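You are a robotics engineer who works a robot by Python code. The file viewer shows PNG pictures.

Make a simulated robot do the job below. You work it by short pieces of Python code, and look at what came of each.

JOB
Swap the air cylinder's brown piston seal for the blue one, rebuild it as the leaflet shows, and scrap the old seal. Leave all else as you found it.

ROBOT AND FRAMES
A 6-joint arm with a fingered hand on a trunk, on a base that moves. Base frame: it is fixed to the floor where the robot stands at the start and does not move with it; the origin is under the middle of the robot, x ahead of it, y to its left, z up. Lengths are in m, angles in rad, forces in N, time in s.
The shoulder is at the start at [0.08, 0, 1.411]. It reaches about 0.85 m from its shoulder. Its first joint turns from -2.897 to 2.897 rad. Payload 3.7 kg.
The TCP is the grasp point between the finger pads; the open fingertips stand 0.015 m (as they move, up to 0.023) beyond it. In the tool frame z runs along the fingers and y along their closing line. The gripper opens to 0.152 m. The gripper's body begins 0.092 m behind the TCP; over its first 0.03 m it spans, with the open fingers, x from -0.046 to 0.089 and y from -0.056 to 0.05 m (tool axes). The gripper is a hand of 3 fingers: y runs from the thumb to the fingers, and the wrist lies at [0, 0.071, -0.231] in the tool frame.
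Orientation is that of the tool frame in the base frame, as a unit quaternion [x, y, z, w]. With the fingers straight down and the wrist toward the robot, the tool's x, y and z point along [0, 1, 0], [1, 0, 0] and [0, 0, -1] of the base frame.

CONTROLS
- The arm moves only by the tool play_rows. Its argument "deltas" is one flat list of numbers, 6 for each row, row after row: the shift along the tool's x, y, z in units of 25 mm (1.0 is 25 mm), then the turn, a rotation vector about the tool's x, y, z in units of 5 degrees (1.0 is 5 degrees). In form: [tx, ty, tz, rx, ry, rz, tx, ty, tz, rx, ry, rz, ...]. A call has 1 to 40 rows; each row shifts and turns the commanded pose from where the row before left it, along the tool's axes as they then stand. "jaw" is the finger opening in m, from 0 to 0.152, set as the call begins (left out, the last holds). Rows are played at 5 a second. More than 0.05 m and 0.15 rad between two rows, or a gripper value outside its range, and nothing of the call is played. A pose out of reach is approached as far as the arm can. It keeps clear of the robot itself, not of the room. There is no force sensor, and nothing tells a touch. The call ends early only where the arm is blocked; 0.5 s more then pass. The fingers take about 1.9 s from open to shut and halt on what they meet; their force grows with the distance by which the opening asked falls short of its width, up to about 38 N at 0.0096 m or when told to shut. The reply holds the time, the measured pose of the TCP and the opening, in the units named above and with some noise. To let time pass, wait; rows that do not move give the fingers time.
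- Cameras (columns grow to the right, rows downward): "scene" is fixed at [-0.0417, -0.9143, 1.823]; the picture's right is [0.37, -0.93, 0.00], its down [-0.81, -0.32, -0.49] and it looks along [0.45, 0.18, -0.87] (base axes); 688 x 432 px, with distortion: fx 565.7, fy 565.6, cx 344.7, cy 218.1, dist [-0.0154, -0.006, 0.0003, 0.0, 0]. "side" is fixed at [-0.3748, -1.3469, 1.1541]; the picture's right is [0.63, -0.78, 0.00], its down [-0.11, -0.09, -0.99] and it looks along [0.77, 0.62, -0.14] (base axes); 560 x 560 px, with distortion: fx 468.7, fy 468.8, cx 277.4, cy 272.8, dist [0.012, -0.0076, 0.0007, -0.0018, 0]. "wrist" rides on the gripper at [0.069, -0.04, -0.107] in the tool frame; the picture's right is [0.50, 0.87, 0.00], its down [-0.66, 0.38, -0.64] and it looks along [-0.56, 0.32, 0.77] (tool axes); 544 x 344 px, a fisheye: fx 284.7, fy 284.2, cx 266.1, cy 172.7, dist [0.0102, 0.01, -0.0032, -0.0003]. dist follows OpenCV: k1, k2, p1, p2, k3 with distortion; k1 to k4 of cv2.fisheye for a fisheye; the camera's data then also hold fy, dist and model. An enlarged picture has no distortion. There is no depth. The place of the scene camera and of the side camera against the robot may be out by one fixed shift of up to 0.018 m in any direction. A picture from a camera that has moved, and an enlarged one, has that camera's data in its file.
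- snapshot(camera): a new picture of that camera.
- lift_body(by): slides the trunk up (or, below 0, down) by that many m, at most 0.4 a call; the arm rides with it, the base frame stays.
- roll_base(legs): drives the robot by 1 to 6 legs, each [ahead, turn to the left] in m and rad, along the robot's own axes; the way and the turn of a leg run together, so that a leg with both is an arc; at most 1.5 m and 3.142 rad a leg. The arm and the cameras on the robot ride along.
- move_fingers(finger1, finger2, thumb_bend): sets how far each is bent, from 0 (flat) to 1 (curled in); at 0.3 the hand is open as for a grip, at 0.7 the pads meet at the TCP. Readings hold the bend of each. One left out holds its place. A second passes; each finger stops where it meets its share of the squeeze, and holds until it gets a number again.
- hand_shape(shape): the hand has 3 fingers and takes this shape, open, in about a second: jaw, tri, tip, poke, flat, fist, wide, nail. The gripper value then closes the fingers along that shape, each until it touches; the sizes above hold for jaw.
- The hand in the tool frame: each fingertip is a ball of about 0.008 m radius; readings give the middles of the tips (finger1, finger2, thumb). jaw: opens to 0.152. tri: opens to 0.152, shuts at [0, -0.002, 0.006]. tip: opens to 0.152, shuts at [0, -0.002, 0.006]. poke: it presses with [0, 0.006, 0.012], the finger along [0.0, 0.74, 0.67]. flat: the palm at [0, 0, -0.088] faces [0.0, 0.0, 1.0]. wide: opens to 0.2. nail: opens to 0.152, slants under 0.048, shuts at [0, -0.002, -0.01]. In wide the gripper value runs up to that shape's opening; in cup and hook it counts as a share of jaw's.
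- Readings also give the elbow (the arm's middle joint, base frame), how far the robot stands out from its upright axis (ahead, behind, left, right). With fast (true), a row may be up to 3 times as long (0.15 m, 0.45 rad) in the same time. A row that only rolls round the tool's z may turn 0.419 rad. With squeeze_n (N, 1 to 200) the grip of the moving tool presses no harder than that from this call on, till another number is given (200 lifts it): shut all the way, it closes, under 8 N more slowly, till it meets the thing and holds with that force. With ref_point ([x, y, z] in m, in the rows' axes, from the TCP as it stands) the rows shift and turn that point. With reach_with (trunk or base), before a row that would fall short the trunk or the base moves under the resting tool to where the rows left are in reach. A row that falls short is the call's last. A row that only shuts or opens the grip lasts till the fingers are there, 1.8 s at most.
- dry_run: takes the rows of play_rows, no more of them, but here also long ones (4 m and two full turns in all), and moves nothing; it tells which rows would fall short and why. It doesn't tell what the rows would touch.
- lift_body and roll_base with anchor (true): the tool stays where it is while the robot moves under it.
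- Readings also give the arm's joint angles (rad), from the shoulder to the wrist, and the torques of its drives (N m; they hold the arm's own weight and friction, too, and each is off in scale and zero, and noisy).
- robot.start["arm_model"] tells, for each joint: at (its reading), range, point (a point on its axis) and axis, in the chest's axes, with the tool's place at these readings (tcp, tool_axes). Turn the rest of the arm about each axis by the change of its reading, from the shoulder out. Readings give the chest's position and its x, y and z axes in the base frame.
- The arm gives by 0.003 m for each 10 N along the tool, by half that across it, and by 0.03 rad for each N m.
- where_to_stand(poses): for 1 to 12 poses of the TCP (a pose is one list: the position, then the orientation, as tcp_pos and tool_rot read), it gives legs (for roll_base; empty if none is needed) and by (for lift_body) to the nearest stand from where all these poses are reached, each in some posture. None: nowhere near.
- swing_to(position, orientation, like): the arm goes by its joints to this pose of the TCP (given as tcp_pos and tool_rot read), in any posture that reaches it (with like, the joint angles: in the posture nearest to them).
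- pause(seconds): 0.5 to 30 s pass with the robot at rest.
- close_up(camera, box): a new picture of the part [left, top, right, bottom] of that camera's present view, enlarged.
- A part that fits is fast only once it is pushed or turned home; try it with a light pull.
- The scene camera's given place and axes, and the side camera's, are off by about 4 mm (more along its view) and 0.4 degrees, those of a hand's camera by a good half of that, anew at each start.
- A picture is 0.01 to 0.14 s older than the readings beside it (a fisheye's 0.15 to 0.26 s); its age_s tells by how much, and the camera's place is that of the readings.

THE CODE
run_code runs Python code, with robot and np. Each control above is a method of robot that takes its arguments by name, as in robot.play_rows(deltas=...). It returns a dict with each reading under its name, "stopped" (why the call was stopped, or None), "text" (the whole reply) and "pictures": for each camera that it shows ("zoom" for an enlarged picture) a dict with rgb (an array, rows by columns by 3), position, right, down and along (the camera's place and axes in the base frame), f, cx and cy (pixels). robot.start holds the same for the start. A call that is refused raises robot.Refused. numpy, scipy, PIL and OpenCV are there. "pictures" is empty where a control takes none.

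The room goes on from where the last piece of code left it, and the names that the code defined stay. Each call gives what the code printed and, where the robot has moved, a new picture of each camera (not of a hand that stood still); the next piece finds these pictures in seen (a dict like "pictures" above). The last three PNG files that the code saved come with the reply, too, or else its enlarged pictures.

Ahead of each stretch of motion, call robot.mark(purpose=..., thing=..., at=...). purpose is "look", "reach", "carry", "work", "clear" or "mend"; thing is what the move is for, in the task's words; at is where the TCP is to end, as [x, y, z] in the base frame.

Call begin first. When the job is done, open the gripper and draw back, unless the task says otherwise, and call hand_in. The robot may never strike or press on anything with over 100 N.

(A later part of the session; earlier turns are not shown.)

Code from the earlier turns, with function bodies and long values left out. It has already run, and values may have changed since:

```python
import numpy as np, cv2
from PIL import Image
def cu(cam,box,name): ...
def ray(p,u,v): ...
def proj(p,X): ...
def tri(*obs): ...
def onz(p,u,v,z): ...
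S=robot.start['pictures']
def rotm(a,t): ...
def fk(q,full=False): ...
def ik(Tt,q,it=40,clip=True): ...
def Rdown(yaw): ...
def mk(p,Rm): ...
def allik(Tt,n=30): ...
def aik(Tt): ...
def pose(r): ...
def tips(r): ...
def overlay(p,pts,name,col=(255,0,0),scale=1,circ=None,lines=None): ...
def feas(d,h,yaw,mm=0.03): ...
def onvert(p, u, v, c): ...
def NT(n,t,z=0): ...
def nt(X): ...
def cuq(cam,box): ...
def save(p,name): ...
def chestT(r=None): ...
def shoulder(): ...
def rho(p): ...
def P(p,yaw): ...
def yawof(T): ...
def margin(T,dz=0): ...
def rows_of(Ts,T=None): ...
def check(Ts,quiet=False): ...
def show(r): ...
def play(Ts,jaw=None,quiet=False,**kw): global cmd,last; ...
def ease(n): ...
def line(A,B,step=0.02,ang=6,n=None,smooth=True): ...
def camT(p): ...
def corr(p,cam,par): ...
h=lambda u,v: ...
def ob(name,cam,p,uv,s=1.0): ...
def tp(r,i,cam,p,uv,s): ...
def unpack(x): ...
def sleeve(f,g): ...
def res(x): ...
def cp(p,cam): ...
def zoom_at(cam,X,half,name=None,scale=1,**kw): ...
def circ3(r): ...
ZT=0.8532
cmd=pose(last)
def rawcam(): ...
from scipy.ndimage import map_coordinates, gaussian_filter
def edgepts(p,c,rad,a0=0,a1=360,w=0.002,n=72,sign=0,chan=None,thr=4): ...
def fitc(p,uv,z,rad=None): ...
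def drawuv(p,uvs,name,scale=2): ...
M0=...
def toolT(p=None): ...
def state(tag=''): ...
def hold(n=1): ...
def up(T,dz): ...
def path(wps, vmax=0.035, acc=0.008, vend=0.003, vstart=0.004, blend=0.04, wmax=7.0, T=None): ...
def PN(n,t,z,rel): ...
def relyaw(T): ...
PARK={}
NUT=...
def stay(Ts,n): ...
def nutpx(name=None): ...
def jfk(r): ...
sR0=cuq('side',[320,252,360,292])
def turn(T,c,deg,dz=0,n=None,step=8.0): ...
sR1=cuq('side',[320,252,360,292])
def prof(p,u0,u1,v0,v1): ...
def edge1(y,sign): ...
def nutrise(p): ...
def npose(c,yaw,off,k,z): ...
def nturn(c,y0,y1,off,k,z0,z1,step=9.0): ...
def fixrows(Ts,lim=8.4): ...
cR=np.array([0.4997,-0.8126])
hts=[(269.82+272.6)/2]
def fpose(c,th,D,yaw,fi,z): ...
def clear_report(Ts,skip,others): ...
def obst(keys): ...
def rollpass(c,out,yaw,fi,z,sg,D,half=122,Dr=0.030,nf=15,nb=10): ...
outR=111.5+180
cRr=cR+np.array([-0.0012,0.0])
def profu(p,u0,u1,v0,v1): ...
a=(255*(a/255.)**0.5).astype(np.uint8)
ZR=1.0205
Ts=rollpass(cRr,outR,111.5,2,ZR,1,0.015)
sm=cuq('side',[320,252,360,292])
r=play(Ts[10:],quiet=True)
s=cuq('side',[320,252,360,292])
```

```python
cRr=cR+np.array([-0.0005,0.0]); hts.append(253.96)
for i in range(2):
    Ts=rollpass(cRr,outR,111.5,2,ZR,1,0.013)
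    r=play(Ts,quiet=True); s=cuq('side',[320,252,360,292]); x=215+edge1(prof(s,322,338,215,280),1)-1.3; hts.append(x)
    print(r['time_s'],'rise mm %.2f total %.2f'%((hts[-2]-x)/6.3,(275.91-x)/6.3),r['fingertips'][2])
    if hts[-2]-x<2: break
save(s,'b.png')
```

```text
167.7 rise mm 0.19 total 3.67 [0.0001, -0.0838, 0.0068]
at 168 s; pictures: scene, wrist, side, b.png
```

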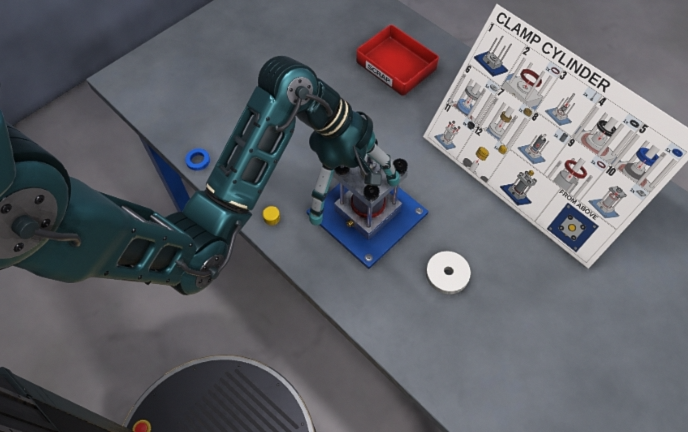

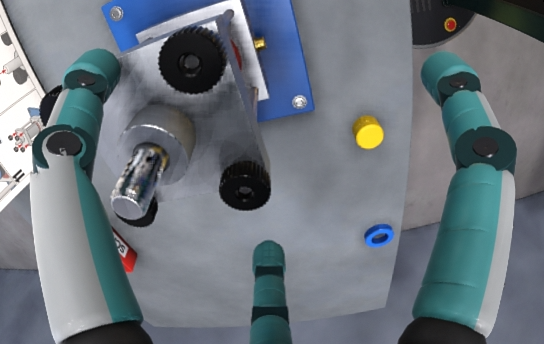

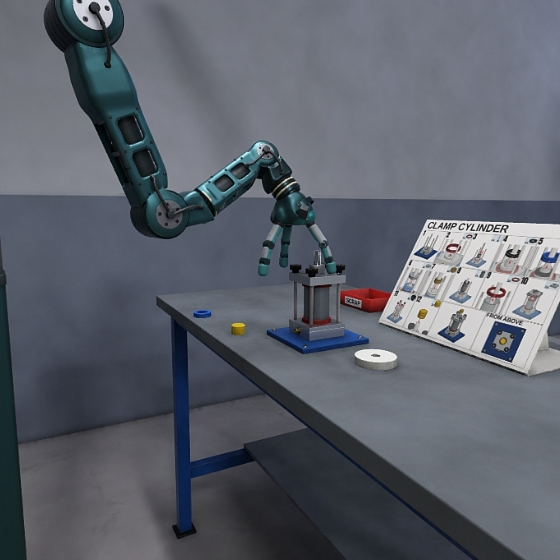

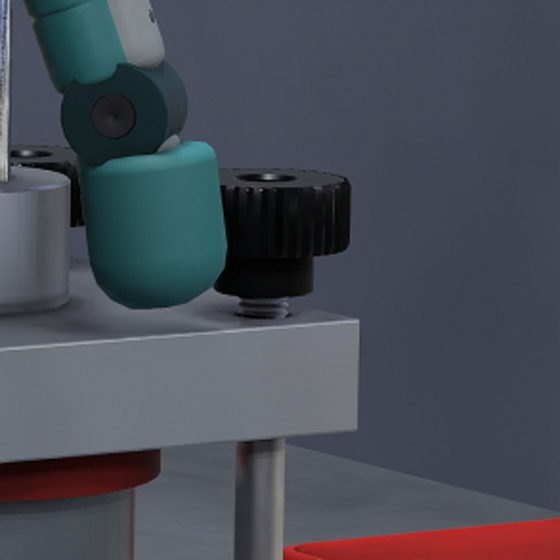

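```python
def ascmd(p,T=None):
    # the same wrist picture, placed at the commanded pose: measures come out in the frame that I command in
    q=dict(p); Tc=(cmd if T is None else T)@M0; q['position']=Tc[:3,3]; q['right'],q['down'],q['along']=Tc[:3,:3].T; return cp(q,'wrist')
def wz(X,half=60,name=None,scale=1,**kw):
    base=rawcam(); u,v=proj(ascmd(base),X)[0]
    p=ascmd(cuq('wrist',[max(0,u-half),max(0,v-half),min(544,u+half),min(344,v+half)]))
    if name: overlay(p,kw.get('pts'),name,scale=scale,circ=kw.get('circ'),lines=kw.get('lines'))
    return p
def findnut(c,z,name=None):
    c=np.array([c[0],c[1],z]); p=wz(c,55); y=yawof(cmd)
    for w in (0.005,0.0015):
        uv=edgepts(p,c,0.0133,w=w,chan=[1,1,1],sign=1,thr=5,a0=y-60-100,a1=y-60+100,n=60)
        x,e=fitc(p,uv,z,0.0133); c=np.array([x[0],x[1],z])
    if name: overlay(p,None,name,circ=[(c,0.0133),(c,0.005)])
    return c,e,len(uv)
robot.mark(purpose='reach',thing='far right nut',at=[*cR,1.026])
r=play(path([up(cmd,0.036)],vend=0.008,vmax=0.015),quiet=True)
Ts=path([P([*cR,1.078],111.5),],vmax=0.012,vstart=0.008); 
r=play(stay(Ts,2),jaw=0.039); state('above R')
print(findnut(cR,1.0258,'a.png'))
```

```text
t 171.5 tcp [ 0.5021 -0.8117  1.0784] yaw 111.43 err mm [2.4 0.9 0.4] deg [-0.09 -0.13 -0.07] w 0.0402 bend [0.61, 0.61, 0.59] chest z 1.4562 stop None
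above R cam-cmd mm [ 1.2  1.4 -0.4] [-0.13 -0.2   0.02] | read-cmd [2.4 0.9 0.4] [-0.09 -0.13 -0.07] | grip c [ 0.4 -3. ] dia 36.5 tipz [0.0052 0.0058 0.0063] tq [0.81, 15.68, -0.21, 4.89, -0.45, 0.57, 0.17]
(array([ 0.4984, -0.8152,  1.0258]), 0.0001533747568319135, 60)
at 172 s; pictures: scene, wrist, side, a.png
```

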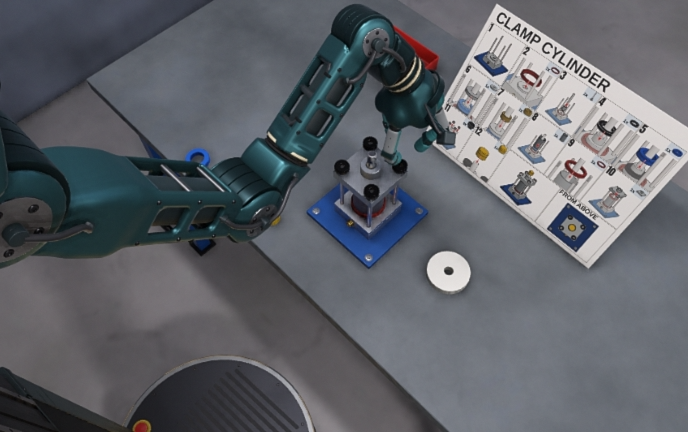

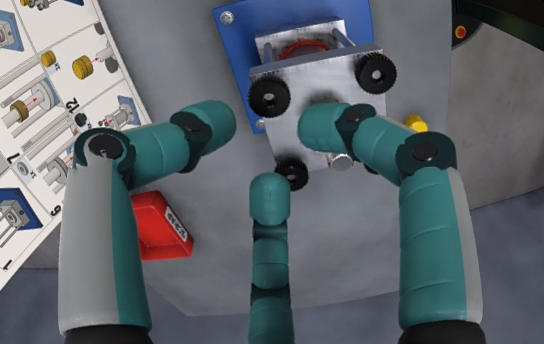

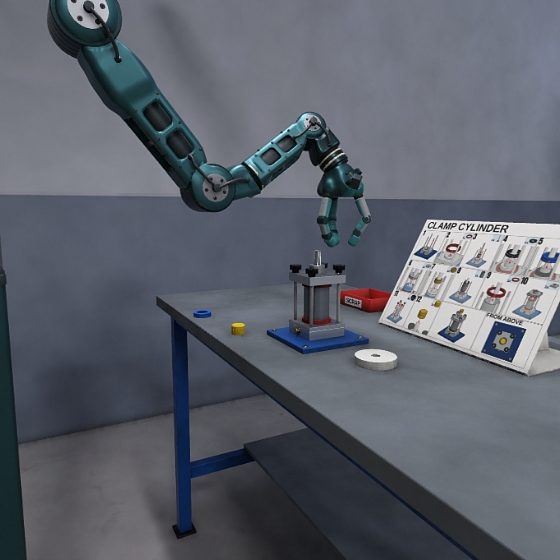

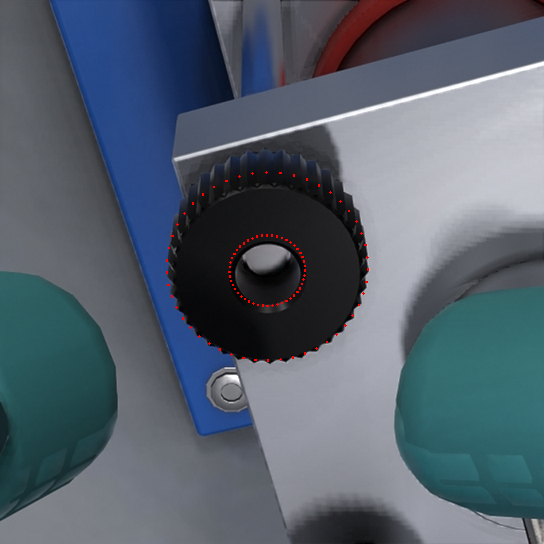

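```python
cg=np.array([0.499,-0.8138])
r=play(path([(P([*cg,1.045],111.5),0.012),(P([*cg,1.026],111.5),0.006)]),quiet=True); state('at R')
r=play(hold(1),jaw=0,squeeze_n=10,quiet=True); state('grip')
wg=cuq('wrist',[205,80,345,220]); sg=cuq('side',[320,245,360,285])
robot.mark(purpose='carry',thing='far right nut',at=list(up(cmd,0.016)[:3,3]))
r=play(line(cmd,up(cmd,0.016),n=5),quiet=True); state('lift')
s=cuq('side',[320,245,360,285]); Image.fromarray(np.hstack([sg['rgb'],s['rgb']])).save('b.png')
wl=cuq('wrist',[205,80,345,220]); Image.fromarray(np.hstack([wg['rgb'],wl['rgb']])).save('a.png')
```

```text
at R cam-cmd mm [ 1.3 -0.3 -0.6] [-0.09 -0.1   0.04] | read-cmd [ 2.5 -0.6 -0.2] [-0.09 -0.13 -0.07] | grip c [-0.2 -0.1] dia 39.1 tipz [0.0053 0.0054 0.0057] tq [0.51, 14.82, -0.13, 4.23, -0.46, 0.62, 0.14]
grip cam-cmd mm [ 1.4 -0.2 -0.8] [-0.1  -0.1   0.06] | read-cmd [ 2.7 -0.5 -0.4] [-0.09 -0.13 -0.07] | grip c [0.4 0.7] dia 19.6 tipz [0.0058 0.0062 0.0064] tq [0.98, 15.37, 0.01, 5.01, -0.4, 0.52, 0.09]
lift cam-cmd mm [-0.1 -1.4 -1.8] [-0.17 -0.2  -0.07] | read-cmd [ 1.3 -0.8 -0.5] [-0.07 -0.25 -0.07] | grip c [0.4 0.7] dia 19.6 tipz [0.0058 0.0062 0.0064] tq [0.85, 16.53, -0.16, 4.83, -0.44, 0.56, 0.03]
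at 176 s; pictures: scene, wrist, side, b.png, a.png
```

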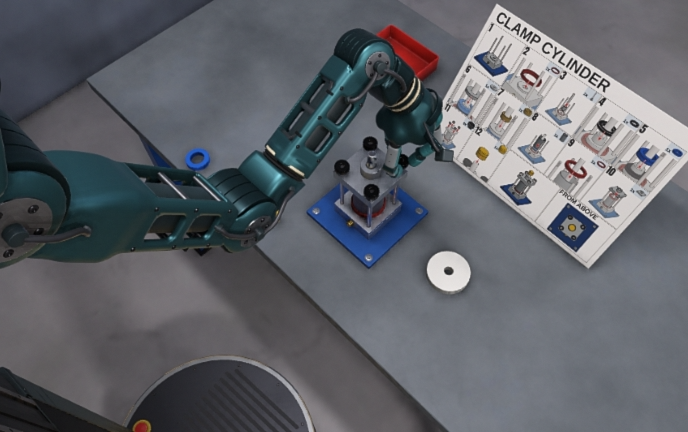

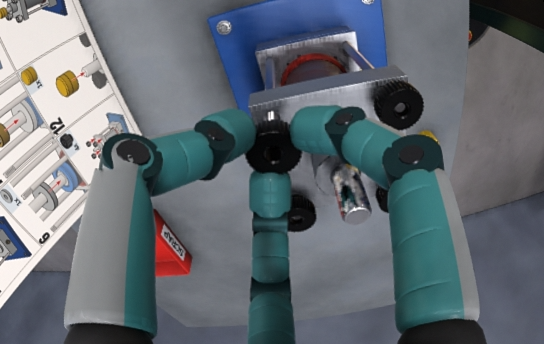

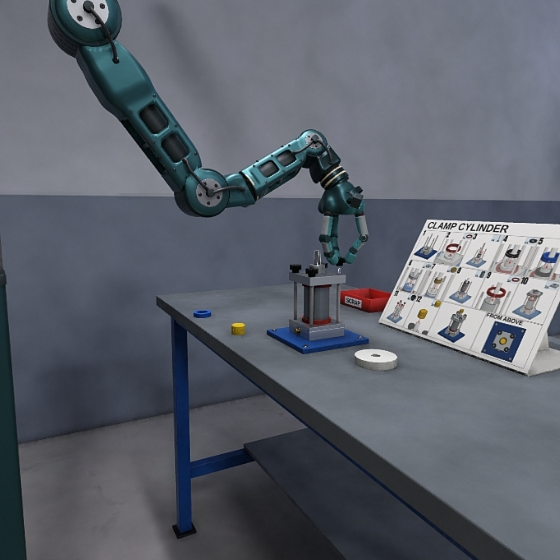

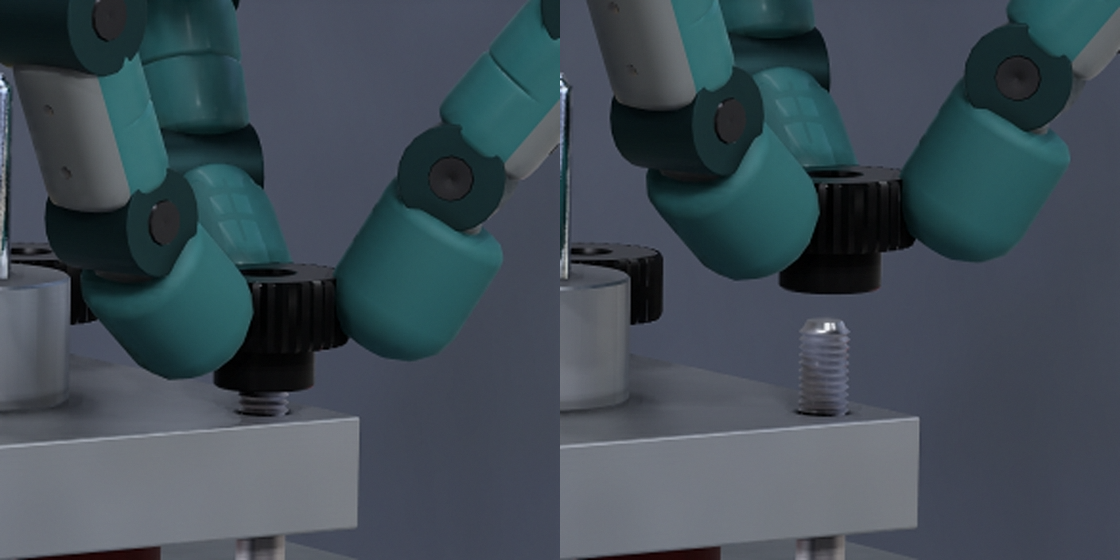

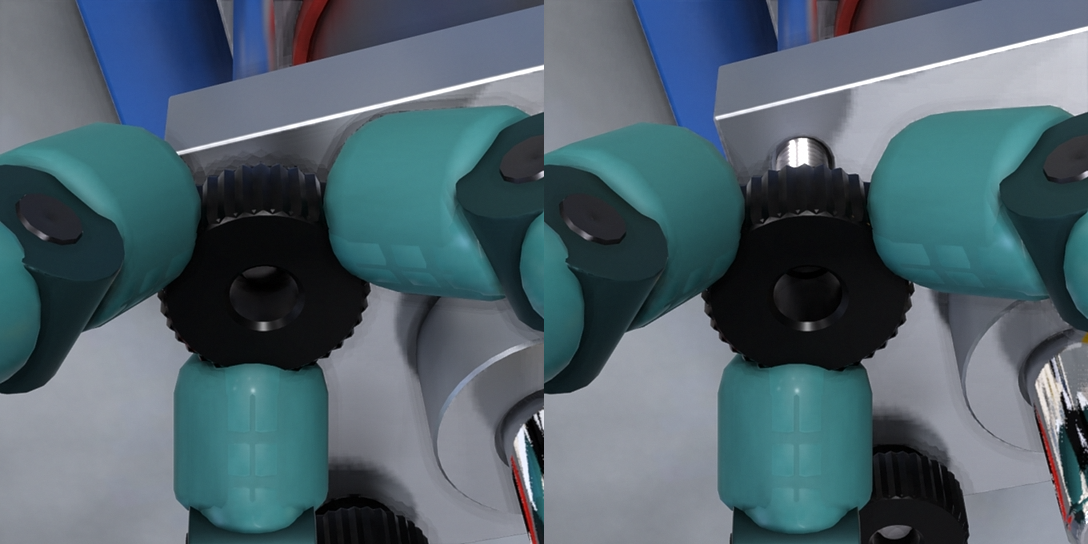

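```python
def sbox(X,half=16):
    u,v=proj(cp(S['side'],'side'),X)[0]; return [int(round(u-half)),int(round(v-half)),int(round(u-half))+2*half,int(round(v-half))+2*half]
SB={k:sbox([*NUT[k][:2],1.018]) for k in 'FRBL'}
REF={k:cuq('side',SB[k]) for k in 'FBL'}
def topline(p,k):
    q=cp(p,'side'); c=NUT[k]; u0,v0=proj(q,[c[0],c[1],1.0221])[0]; sc=abs(proj(q,[c[0],c[1],1.0231])[0][1]-v0)
    im=gaussian_filter(p['rgb'].astype(float),(0.8,2,0)); out={}
    for du in np.arange(-11,11.1,1.0):
        if k=='B' and du<6: continue
        u=int(round(u0+du*sc)); a,b=int(v0-8*sc),int(v0+3*sc); col=im[a:b,u]; g=col.mean(1)
        if (col[:,1]-col[:,0]).max()>22: continue
        dark=np.nonzero(g<0.6*np.median(g[:6]))[0]
        if len(dark)==0: continue
        i=dark[0]; lo=max(i-9,0); out[du]=a+lo+edge1(g[lo:i+4],-1)
    return out,sc
def rise(k,name=None):
    p=cuq('side',SB[k]); a,sc=topline(REF[k],k); b,_=topline(p,k); d=[(a[x]-b[x])/sc for x in a if x in b]
    if name: Image.fromarray(np.hstack([REF[k]['rgb'],p['rgb']])).save(name)
    return (round(float(np.median(d)),2),len(d),round(float(np.std(d)),2)) if d else (np.nan,0,0)
print([rise(k) for k in 'FBL'],[topline(REF[k],k) for k in 'B'])
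Image.fromarray(np.hstack([REF[k]['rgb'] for k in 'LFB'])).save('a.png')
PARK['R']=P(NT(0.607,-0.635,0.8715),105)
Ts=path([P(NT(0.775,-0.575,1.058),111.5),P(NT(0.69,-0.645,1.045),108),up(PARK['R'],0.10),up(PARK['R'],0.012),(PARK['R'],0.004)],blend=[0.02,0.05,0.05,0]); check(Ts)
robot.mark(purpose='carry',thing='far right nut',at=list(PARK['R'][:3,3]))
r=play(Ts,quiet=True); state('park'); X=PARK['R'][:3,3]
ps=zoom_at('side',[X[0],X[1],0.865],18,'b.png',circ=[([X[0],X[1],ZT],0.008)])
```

```text
[(0.0, 22, 0.0), (0.0, 6, 0.0), (-0.0, 23, 0.0)] [({np.float64(6.0): np.float64(257.7677306518765), np.float64(7.0): np.float64(256.5879975177456), np.float64(8.0): np.float64(258.75665904113106), np.float64(9.0): np.float64(255.32250862408478), np.float64(10.0): np.float64(254.40295928248818), np.float64(11.0): np.float64(253.25049691325694)}, np.float64(6.613705419560034))]
rows 17 min margin 0.346 at 6 [ 0.3228  0.2161  0.      1.9767 -0.3777 -1.5892 -2.6562] jump 0.09
park cam-cmd mm [ 3.1 -2.5 -1.2] [-0.11 -0.02 -0.  ] | read-cmd [ 3.6 -2.  -0.5] [-0.01  0.11 -0.05] | grip c [0.4 0.7] dia 19.6 tipz [0.0058 0.0062 0.0064] tq [0.67, 7.53, -0.26, 5.13, -0.38, 0.65, 0.17]
at 180 s; pictures: scene, wrist, side, a.png, b.png
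```

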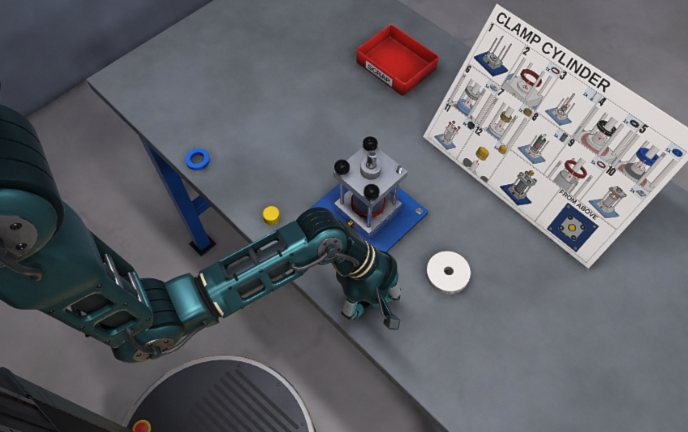

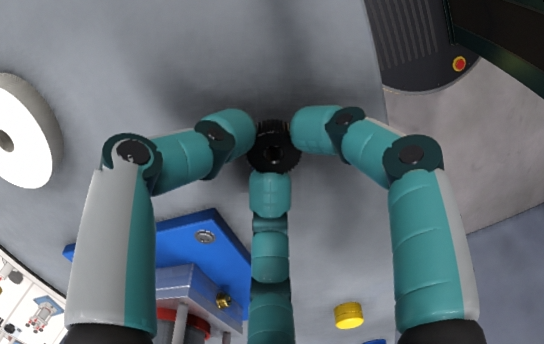

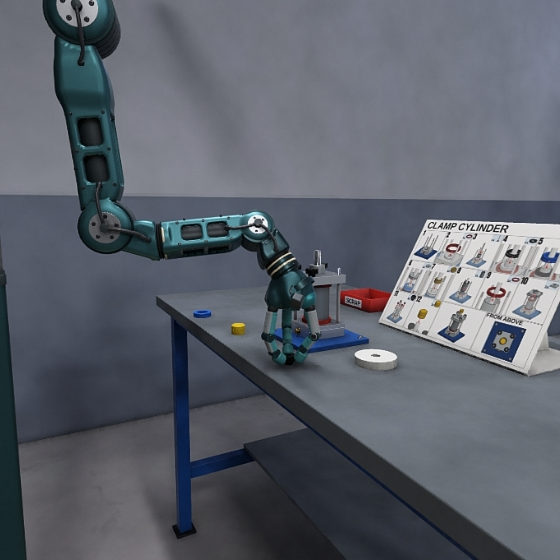

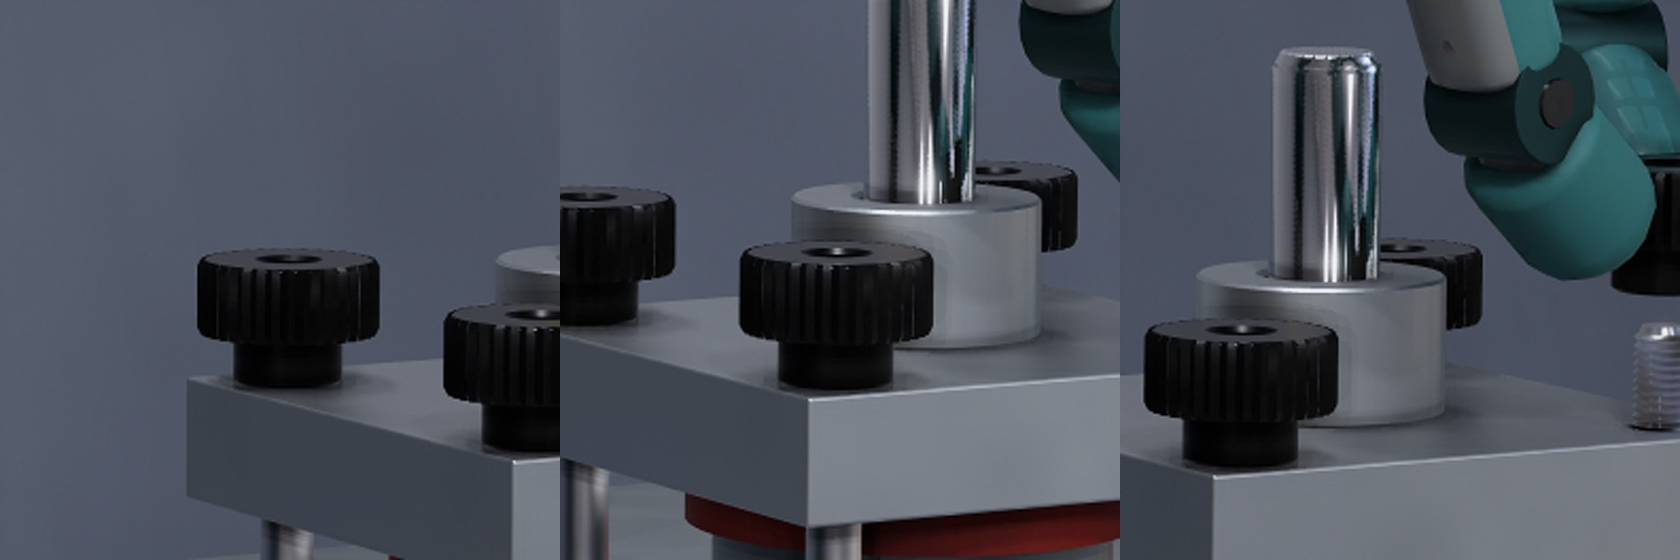

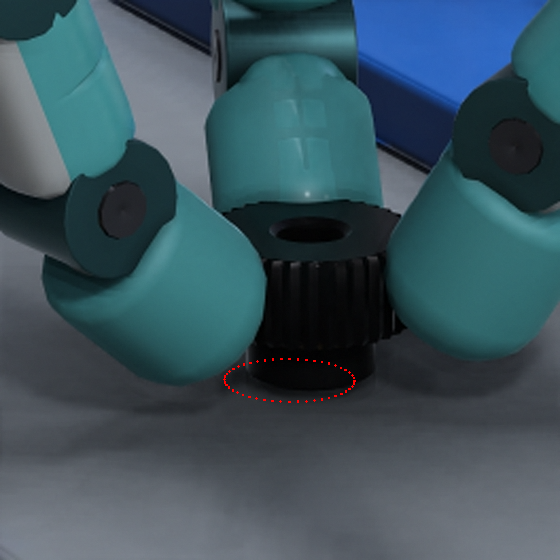

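```python
def topline(p,k):
    q=cp(p,'side'); c=NUT[k]; u0,v0=proj(q,[c[0],c[1],1.0221])[0]; sc=abs(proj(q,[c[0],c[1],1.0231])[0][1]-v0)
    im=gaussian_filter(p['rgb'].astype(float),(0.8,2,0)); out={}
    for du in np.arange(-11,11.1,0.5):
        if k=='B' and du<3: continue
        u=int(round(u0+du*sc)); a,b=int(v0-(7.2 if k=='F' else 9)*sc),int(v0+3*sc); col=im[a:b,u]; g=col.mean(1)
        if (col[:,1]-col[:,0]).max()>22: continue
        dark=np.nonzero(g<0.8*np.median(g[:5]))[0]
        if len(dark)==0 or dark[0]<3: continue
        i=dark[0]; lo=max(i-6,0); out[du]=a+lo+edge1(g[lo:i+4],-1)
    return out,sc
REF['R']=None
print([rise(k) for k in 'FBL'])
def release(jaw,lift=0.035,dz=0.0):
    pre=[up(cmd,dz)] if dz else []
    if pre: play(pre,quiet=True)
    robot.mark(purpose='clear',thing='part just set down',at=list(up(cmd,lift)[:3,3]))
    return play(hold(1)+path([up(cmd,lift)],vend=0.010),jaw=jaw,quiet=True)
PARK['R']=up(cmd,-0.001)
release(0.039,dz=-0.001)
print('parked at',findnut(PARK['R'][:2,3],ZT+0.0163,'a.png'),PARK['R'][:3,3])
yF0,yF1=110.5,138.5
tg=npose(NUT['F'],yF0,0.005,2,1.06)
Ts=path([P(NT(0.63,-0.62,1.03),106),tg],blend=0.06,vstart=0.01); check(Ts); check(nturn(NUT['F'],yF0,yF1,0.005,2,1.0225,1.0225))
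robot.mark(purpose='reach',thing='near right knurled nut',at=[*NUT['F'][:2],1.0225])
r=play(stay(Ts,2),quiet=True); state('above F')
print(findnut(NUT['F'],1.0209,'b.png'),NUT['F'])
```

```text
[(-0.0, 33, 0.02), (0.01, 17, 0.46), (1.37, 40, 2.96)]
parked at (array([ 0.307 , -0.8217,  0.8695]), 0.0002038987134444798, 60) [ 0.3034 -0.8244  0.8705]
rows 10 min margin 0.268 at 9 [ 0.0562  0.3399  0.      1.9423 -0.497  -1.7396 -2.545 ] jump 0.11
rows 4 min margin 0.061 at 3 [ 0.1442  0.2436  0.      1.93   -0.1561 -1.4911 -2.9411] jump 0.14
above F cam-cmd mm [ 0.4 -0.7  1.9] [-0.05 -0.21 -0.22] | read-cmd [ 1.  -1.   1.8] [-0.07 -0.25 -0.33] | grip c [0.1 0.3] dia 38.4 tipz [0.0061 0.0058 0.0055] tq [1.28, 12.17, -0.08, 4.57, -0.25, 0.56, 0.13]
(array([ 0.4352, -0.7851,  1.0209]), 0.00015260479526581824, 60) [ 0.4359 -0.7855  1.0221]
at 185 s; pictures: scene, wrist, side, a.png, b.png
```

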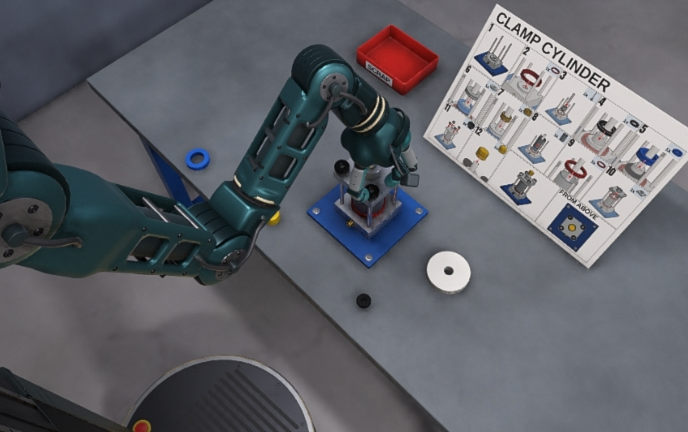

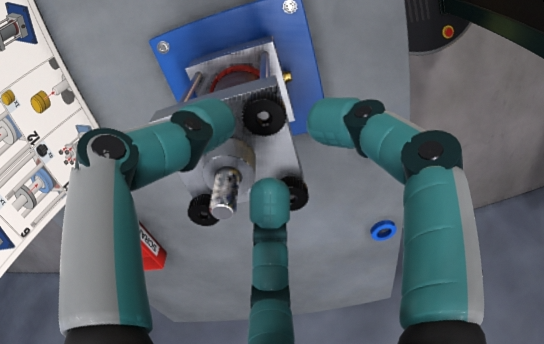

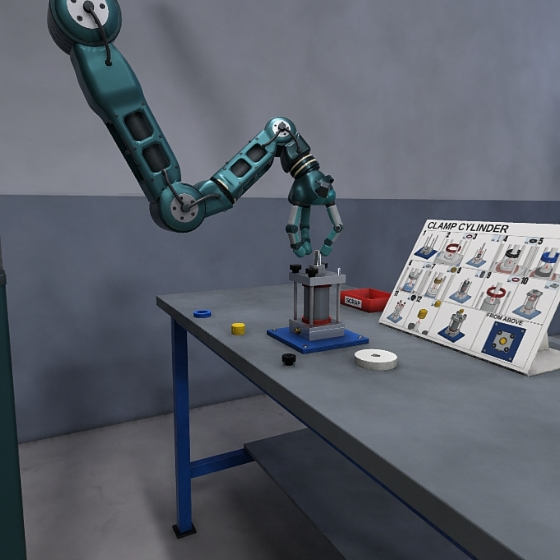

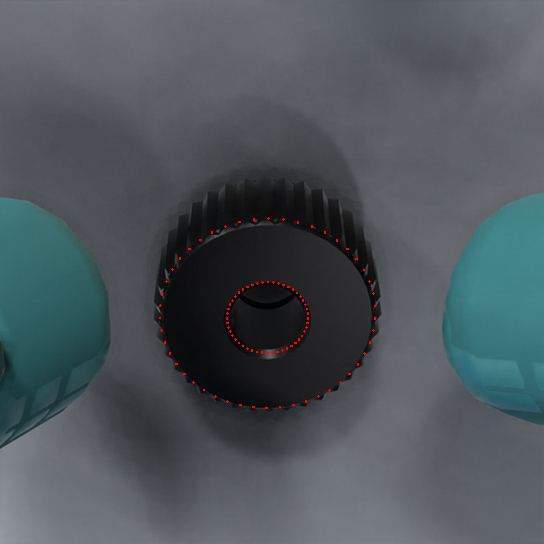

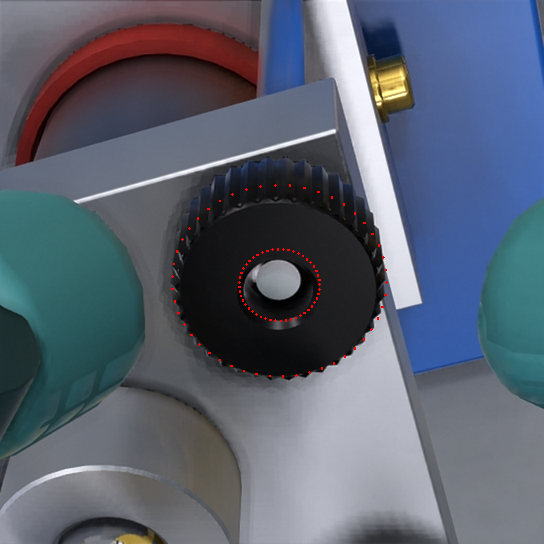

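```python
cF=np.array([0.4357,-0.7848]); ZN=1.0222
r=play(path([(npose(cF,yF0,0.005,2,1.04),0.012),(npose(cF,yF0,0.005,2,ZN),0.006)]),quiet=True); state('at F')
w0=cuq('wrist',[180,60,380,260])
robot.mark(purpose='work',thing='unscrew the near right nut',at=[*cF,ZN])
r=play(hold(1)+nturn(cF,yF0,yF1,0.005,2,ZN,ZN,6.5),jaw=0.0,squeeze_n=35,quiet=True); state('end'); w1=cuq('wrist',[180,60,380,260])
r=play(hold(1)+nturn(cF,yF1,yF0,0.005,2,ZN,ZN,8.2),jaw=0.039,quiet=True); state('start'); print(rise('F','b.png'))
Image.fromarray(np.hstack([w0['rgb'],w1['rgb']])).save('a.png')
```

```text
at F cam-cmd mm [-0.4 -0.9  0.4] [-0.12 -0.3  -0.22] | read-cmd [ 1.7 -1.1  0.9] [-0.07 -0.25 -0.33] | grip c [0.1 0.3] dia 38.4 tipz [0.0061 0.0058 0.0055] tq [1.41, 12.25, -0.42, 4.67, -0.34, 0.6, 0.11]
end cam-cmd mm [-0.4 -1.6 -2.7] [-0.12  0.17  0.18] | read-cmd [ 0.4 -1.6 -1.1] [0.06 0.15 0.02] | grip c [-7.3 -2.3] dia 17.8 tipz [0.0046 0.0048 0.0052] tq [-0.45, 15.0, -0.46, 5.96, 0.55, 2.26, 0.59]
start cam-cmd mm [ 1.5 -0.1  0.7] [-0.24 -0.3  -0.2 ] | read-cmd [ 3.1 -1.4  1.4] [-0.21 -0.15 -0.35] | grip c [ 0.4 -0.8] dia 40.3 tipz [0.0055 0.0065 0.0064] tq [1.11, 11.45, -0.12, 4.56, -0.33, 0.66, 0.06]
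(-2.22, 15, 1.78)
at 191 s; pictures: scene, wrist, side, b.png, a.png
```

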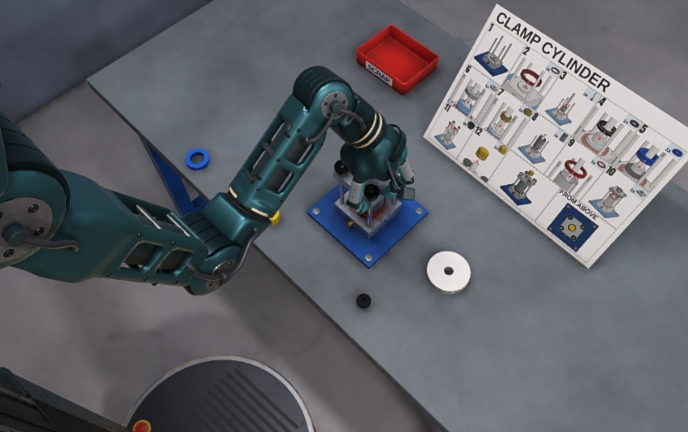

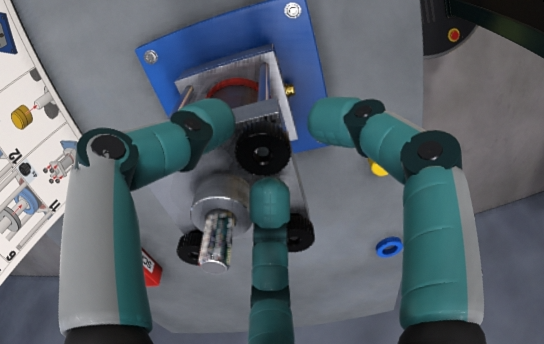

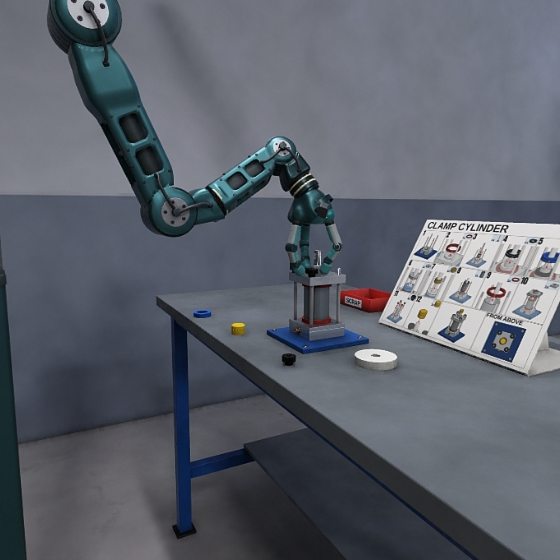

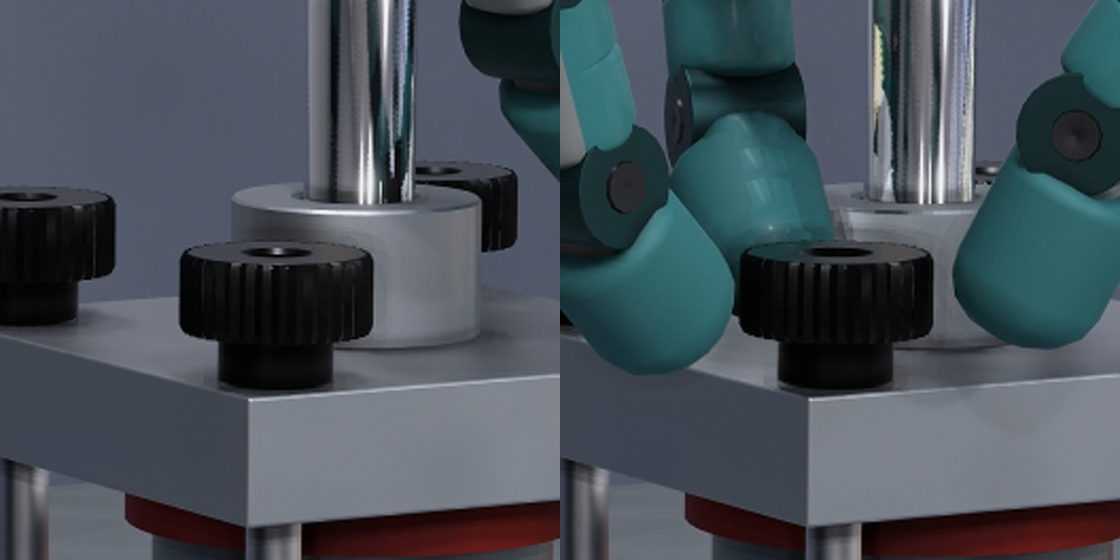

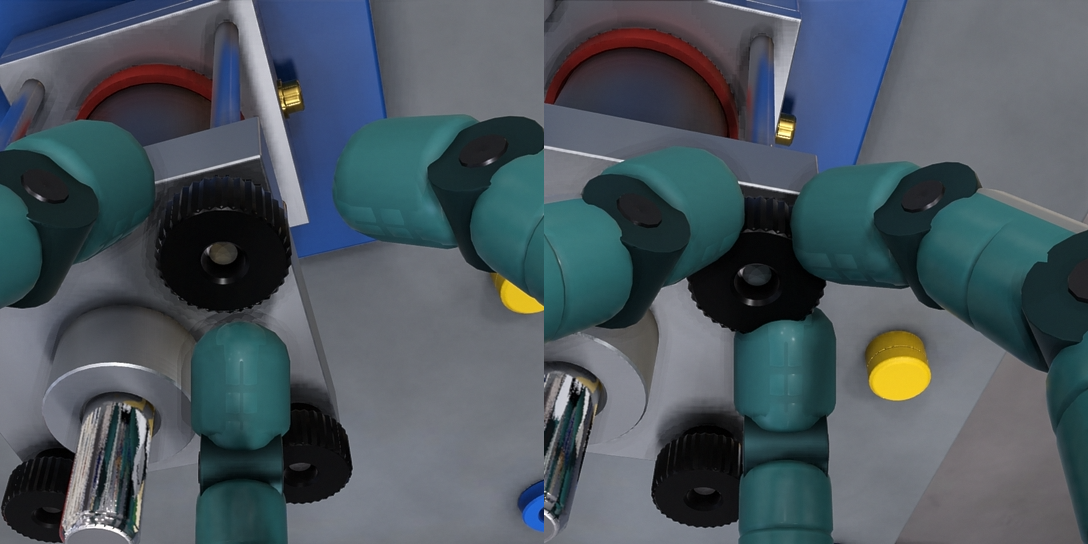

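```python
def botline(p,k):
    q=cp(p,'side'); c=NUT[k]; u0,v0=proj(q,[c[0],c[1],1.0115])[0]; sc=abs(proj(q,[c[0],c[1],1.0125])[0][1]-v0)
    im=gaussian_filter(p['rgb'].astype(float),(0.7,2,0))[...,1]; out={}
    for du in np.r_[np.arange(-12,-9,0.5),np.arange(9.5,12.4,0.5)]:
        if k=='B' and du<10: continue
        u=int(round(u0+du*sc)); a,b=int(v0-8*sc),int(v0+3.5*sc); g=im[a:b,u]
        dark=np.nonzero(g<24)[0]
        if len(dark)<15 or dark[-1]>len(g)-5: continue
        i=dark[-1]; lo=max(i-5,0); out[du]=a+lo+edge1(g[lo:i+7],1)
    return out,sc
def rise(k,name=None):
    p=cuq('side',SB[k]); a,sc=botline(REF[k],k); b,_=botline(p,k); d=[(a[x]-b[x])/sc for x in a if x in b]
    if name: Image.fromarray(np.hstack([REF[k]['rgb'],p['rgb']])).save(name)
    return (round(float(np.median(d)),2),len(d),round(float(np.std(d)),2)) if d else (np.nan,0,0)
print([rise(k) for k in 'FBL'])
r=play(hold(1)+nturn(cF,yF0,yF1,0.005,2,ZN,ZN,6.5),jaw=0.0,squeeze_n=25,quiet=True); state('end')
robot.mark(purpose='reach',thing='near right nut, to spin it with a finger',at=list(up(cmd,0.03)[:3,3]))
r=play(hold(1)+path([npose(cF,134,0.005,2,1.055)],vend=0.008,vmax=0.012),jaw=0.039,quiet=True); print(rise('F','b.png'))
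for yw in (126,132,138):
    Ts=rollpass(cF,201.5,yw,0,1.0195,1,0.013); check(Ts); clear_report(Ts,(0,'F'),obst('FRBL'))
```

```text
[(0.06, 12, 0.02), (nan, 0, 0), (-0.0, 6, 0.0)]
end cam-cmd mm [ 0.5 -0.7 -1.1] [-0.1   0.08  0.07] | read-cmd [ 0.7 -0.3  1.4] [-0.06 -0.15  0.17] | grip c [-4.2 -1.7] dia 19.7 tipz [0.0055 0.0054 0.0043] tq [0.86, 13.16, -0.18, 4.86, -0.05, 1.98, 0.3]
(0.16, 12, 0.03)
rows 29 min margin 0.345 at 22 [ 0.0601  0.4354  0.      1.6113 -0.3434 -1.4328 -2.657 ] jump 0.07
{(1, 'B'): 6}
rows 29 min margin 0.253 at 22 [ 0.0579  0.4128  0.      1.6496 -0.2825 -1.4198 -2.7491] jump 0.07
{(1, 'B'): 12}
rows 29 min margin 0.159 at 22 [ 0.0576  0.3903  0.      1.6871 -0.218  -1.4117 -2.8428] jump 0.07
{}
at 196 s; pictures: scene, wrist, side, b.png
```

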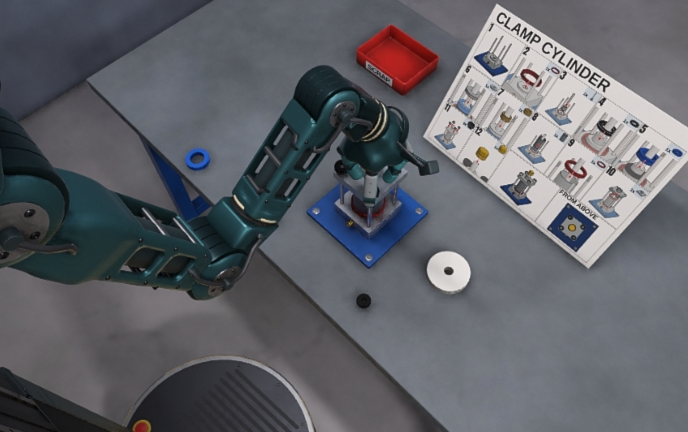

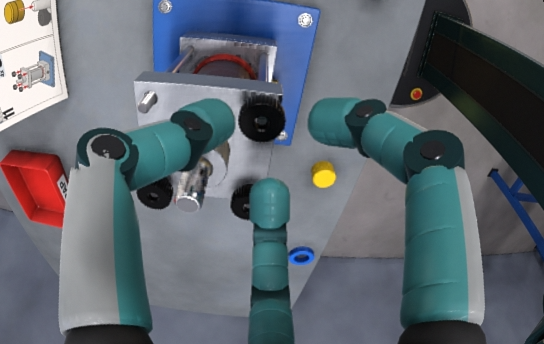

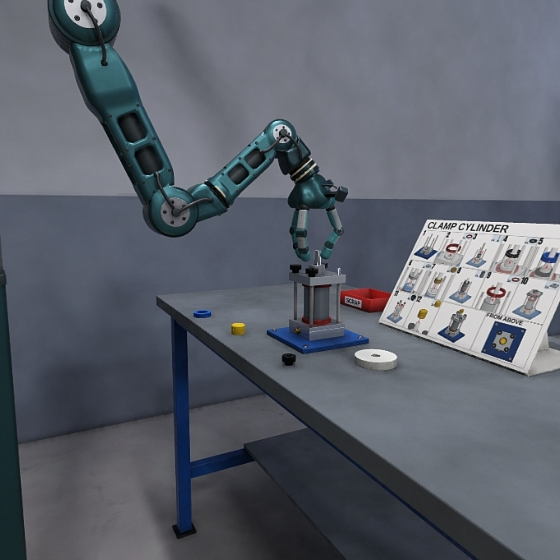

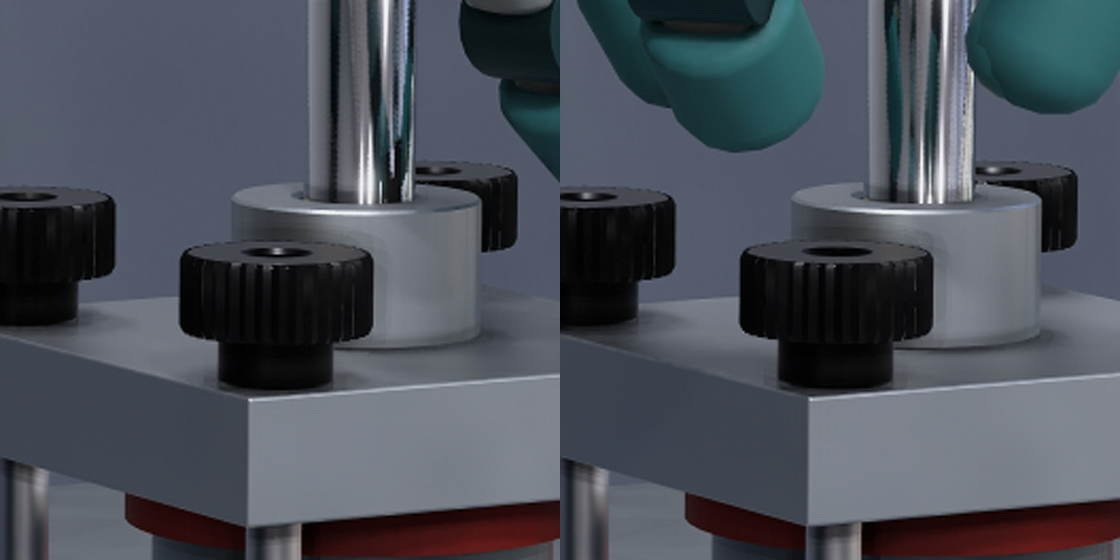

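```python
def to_straddle(St,k):
    robot.mark(purpose='reach',thing='nut, to spin it with one finger',at=list(St[:3,3]))
    mid=cmd.copy(); mid[2,3]=1.080; top=St.copy(); top[2,3]=1.078
    Ts=path([mid,top],blend=0.012,vmax=0.014,vstart=0.006,vend=0.004)
    check(Ts); play(Ts,jaw=0.152,quiet=True)
    Ts=path([(up(St,0.02),0.014),(St,0.008)]); play(Ts,quiet=True)
def spin(k,c,out,yaw,fi,z0,sg=1,D=0.013,nmax=5,goal=3.62):
    h0=rise(k)[0]; h0=0 if np.isnan(h0) else h0
    for i in range(nmax):
        Ts=rollpass(c,out,yaw,fi,z0+max(h0,0)*0.0005,sg,D)
        r=play(Ts,quiet=True); x=rise(k,'b.png'); print(r['time_s'],'rise',x,r['fingertips'][fi])
        if np.isnan(x[0]) or (sg>0 and x[0]>goal) or (sg<0 and x[0]<goal) or sg*(x[0]-h0)<0.15: break
        h0=x[0]
St=rollpass(cF,201.5,138,0,1.0195,1,0.013)[-1]
to_straddle(St,'F'); state('straddle')
robot.mark(purpose='work',thing='spin the near right nut off',at=list(St[:3,3]))
spin('F',cF+[-0.0003,0],201.5,138,0,1.0195,nmax=2)
```

```text
rows 11 min margin 0.100 at 1 [ 0.1233  0.3298  0.      2.031  -0.2187 -1.689  -2.9016] jump 0.04
straddle cam-cmd mm [ 1.8  1.  -0.2] [-0.05 -0.31 -0.12] | read-cmd [ 2.1 -0.3 -0.8] [ 0.04 -0.36 -0.2 ] | grip c [-0.7 -0.4] dia 153.7 tipz [0.0063 0.0064 0.0056] tq [1.2, 14.13, -0.27, 4.93, -0.24, 0.74, 0.1]
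206.8 rise (0.75, 12, 0.04) [0.0723, 0.0415, 0.0074]
213.1 rise (1.35, 12, 0.04) [0.0723, 0.0415, 0.0074]
at 213 s; pictures: scene, wrist, side, b.png
```

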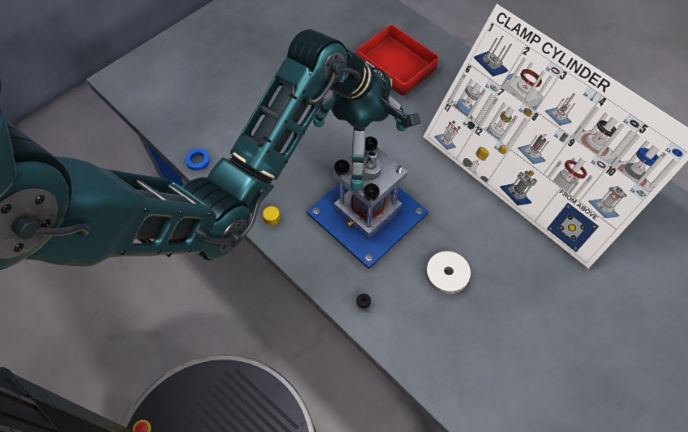

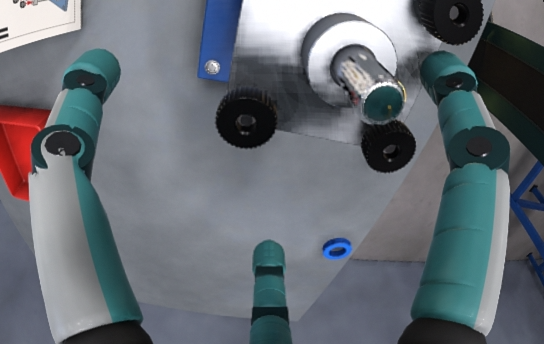

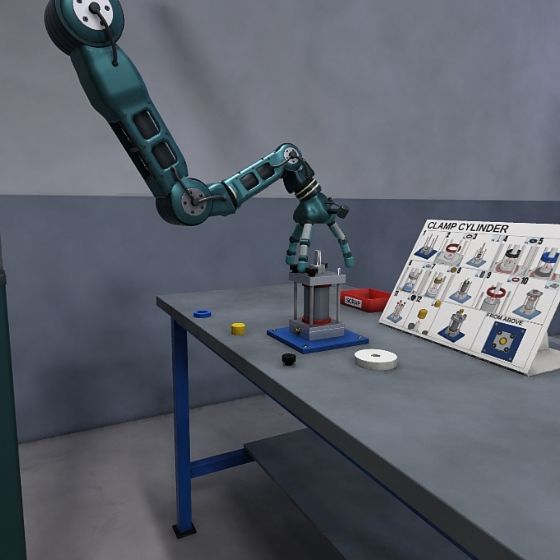

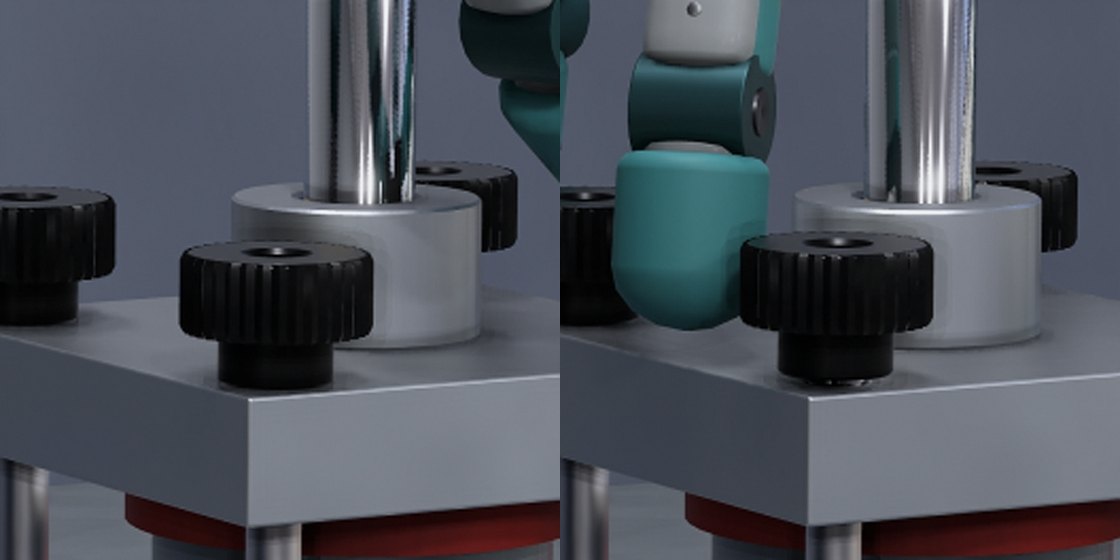

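```python
spin('F',cF+[-0.0003,0],201.5,138,0,1.0195,D=0.011,nmax=5)
```

```text
219.3 rise (1.96, 12, 0.04) [0.0723, 0.0415, 0.0074]
225.4 rise (2.81, 12, 0.04) [0.0723, 0.0415, 0.0074]
231.5 rise (3.58, 12, 0.02) [0.0724, 0.0423, 0.0059]
237.7 rise (3.74, 12, 0.09) [0.0724, 0.0423, 0.0059]
at 238 s; pictures: scene, wrist, side, b.png
```

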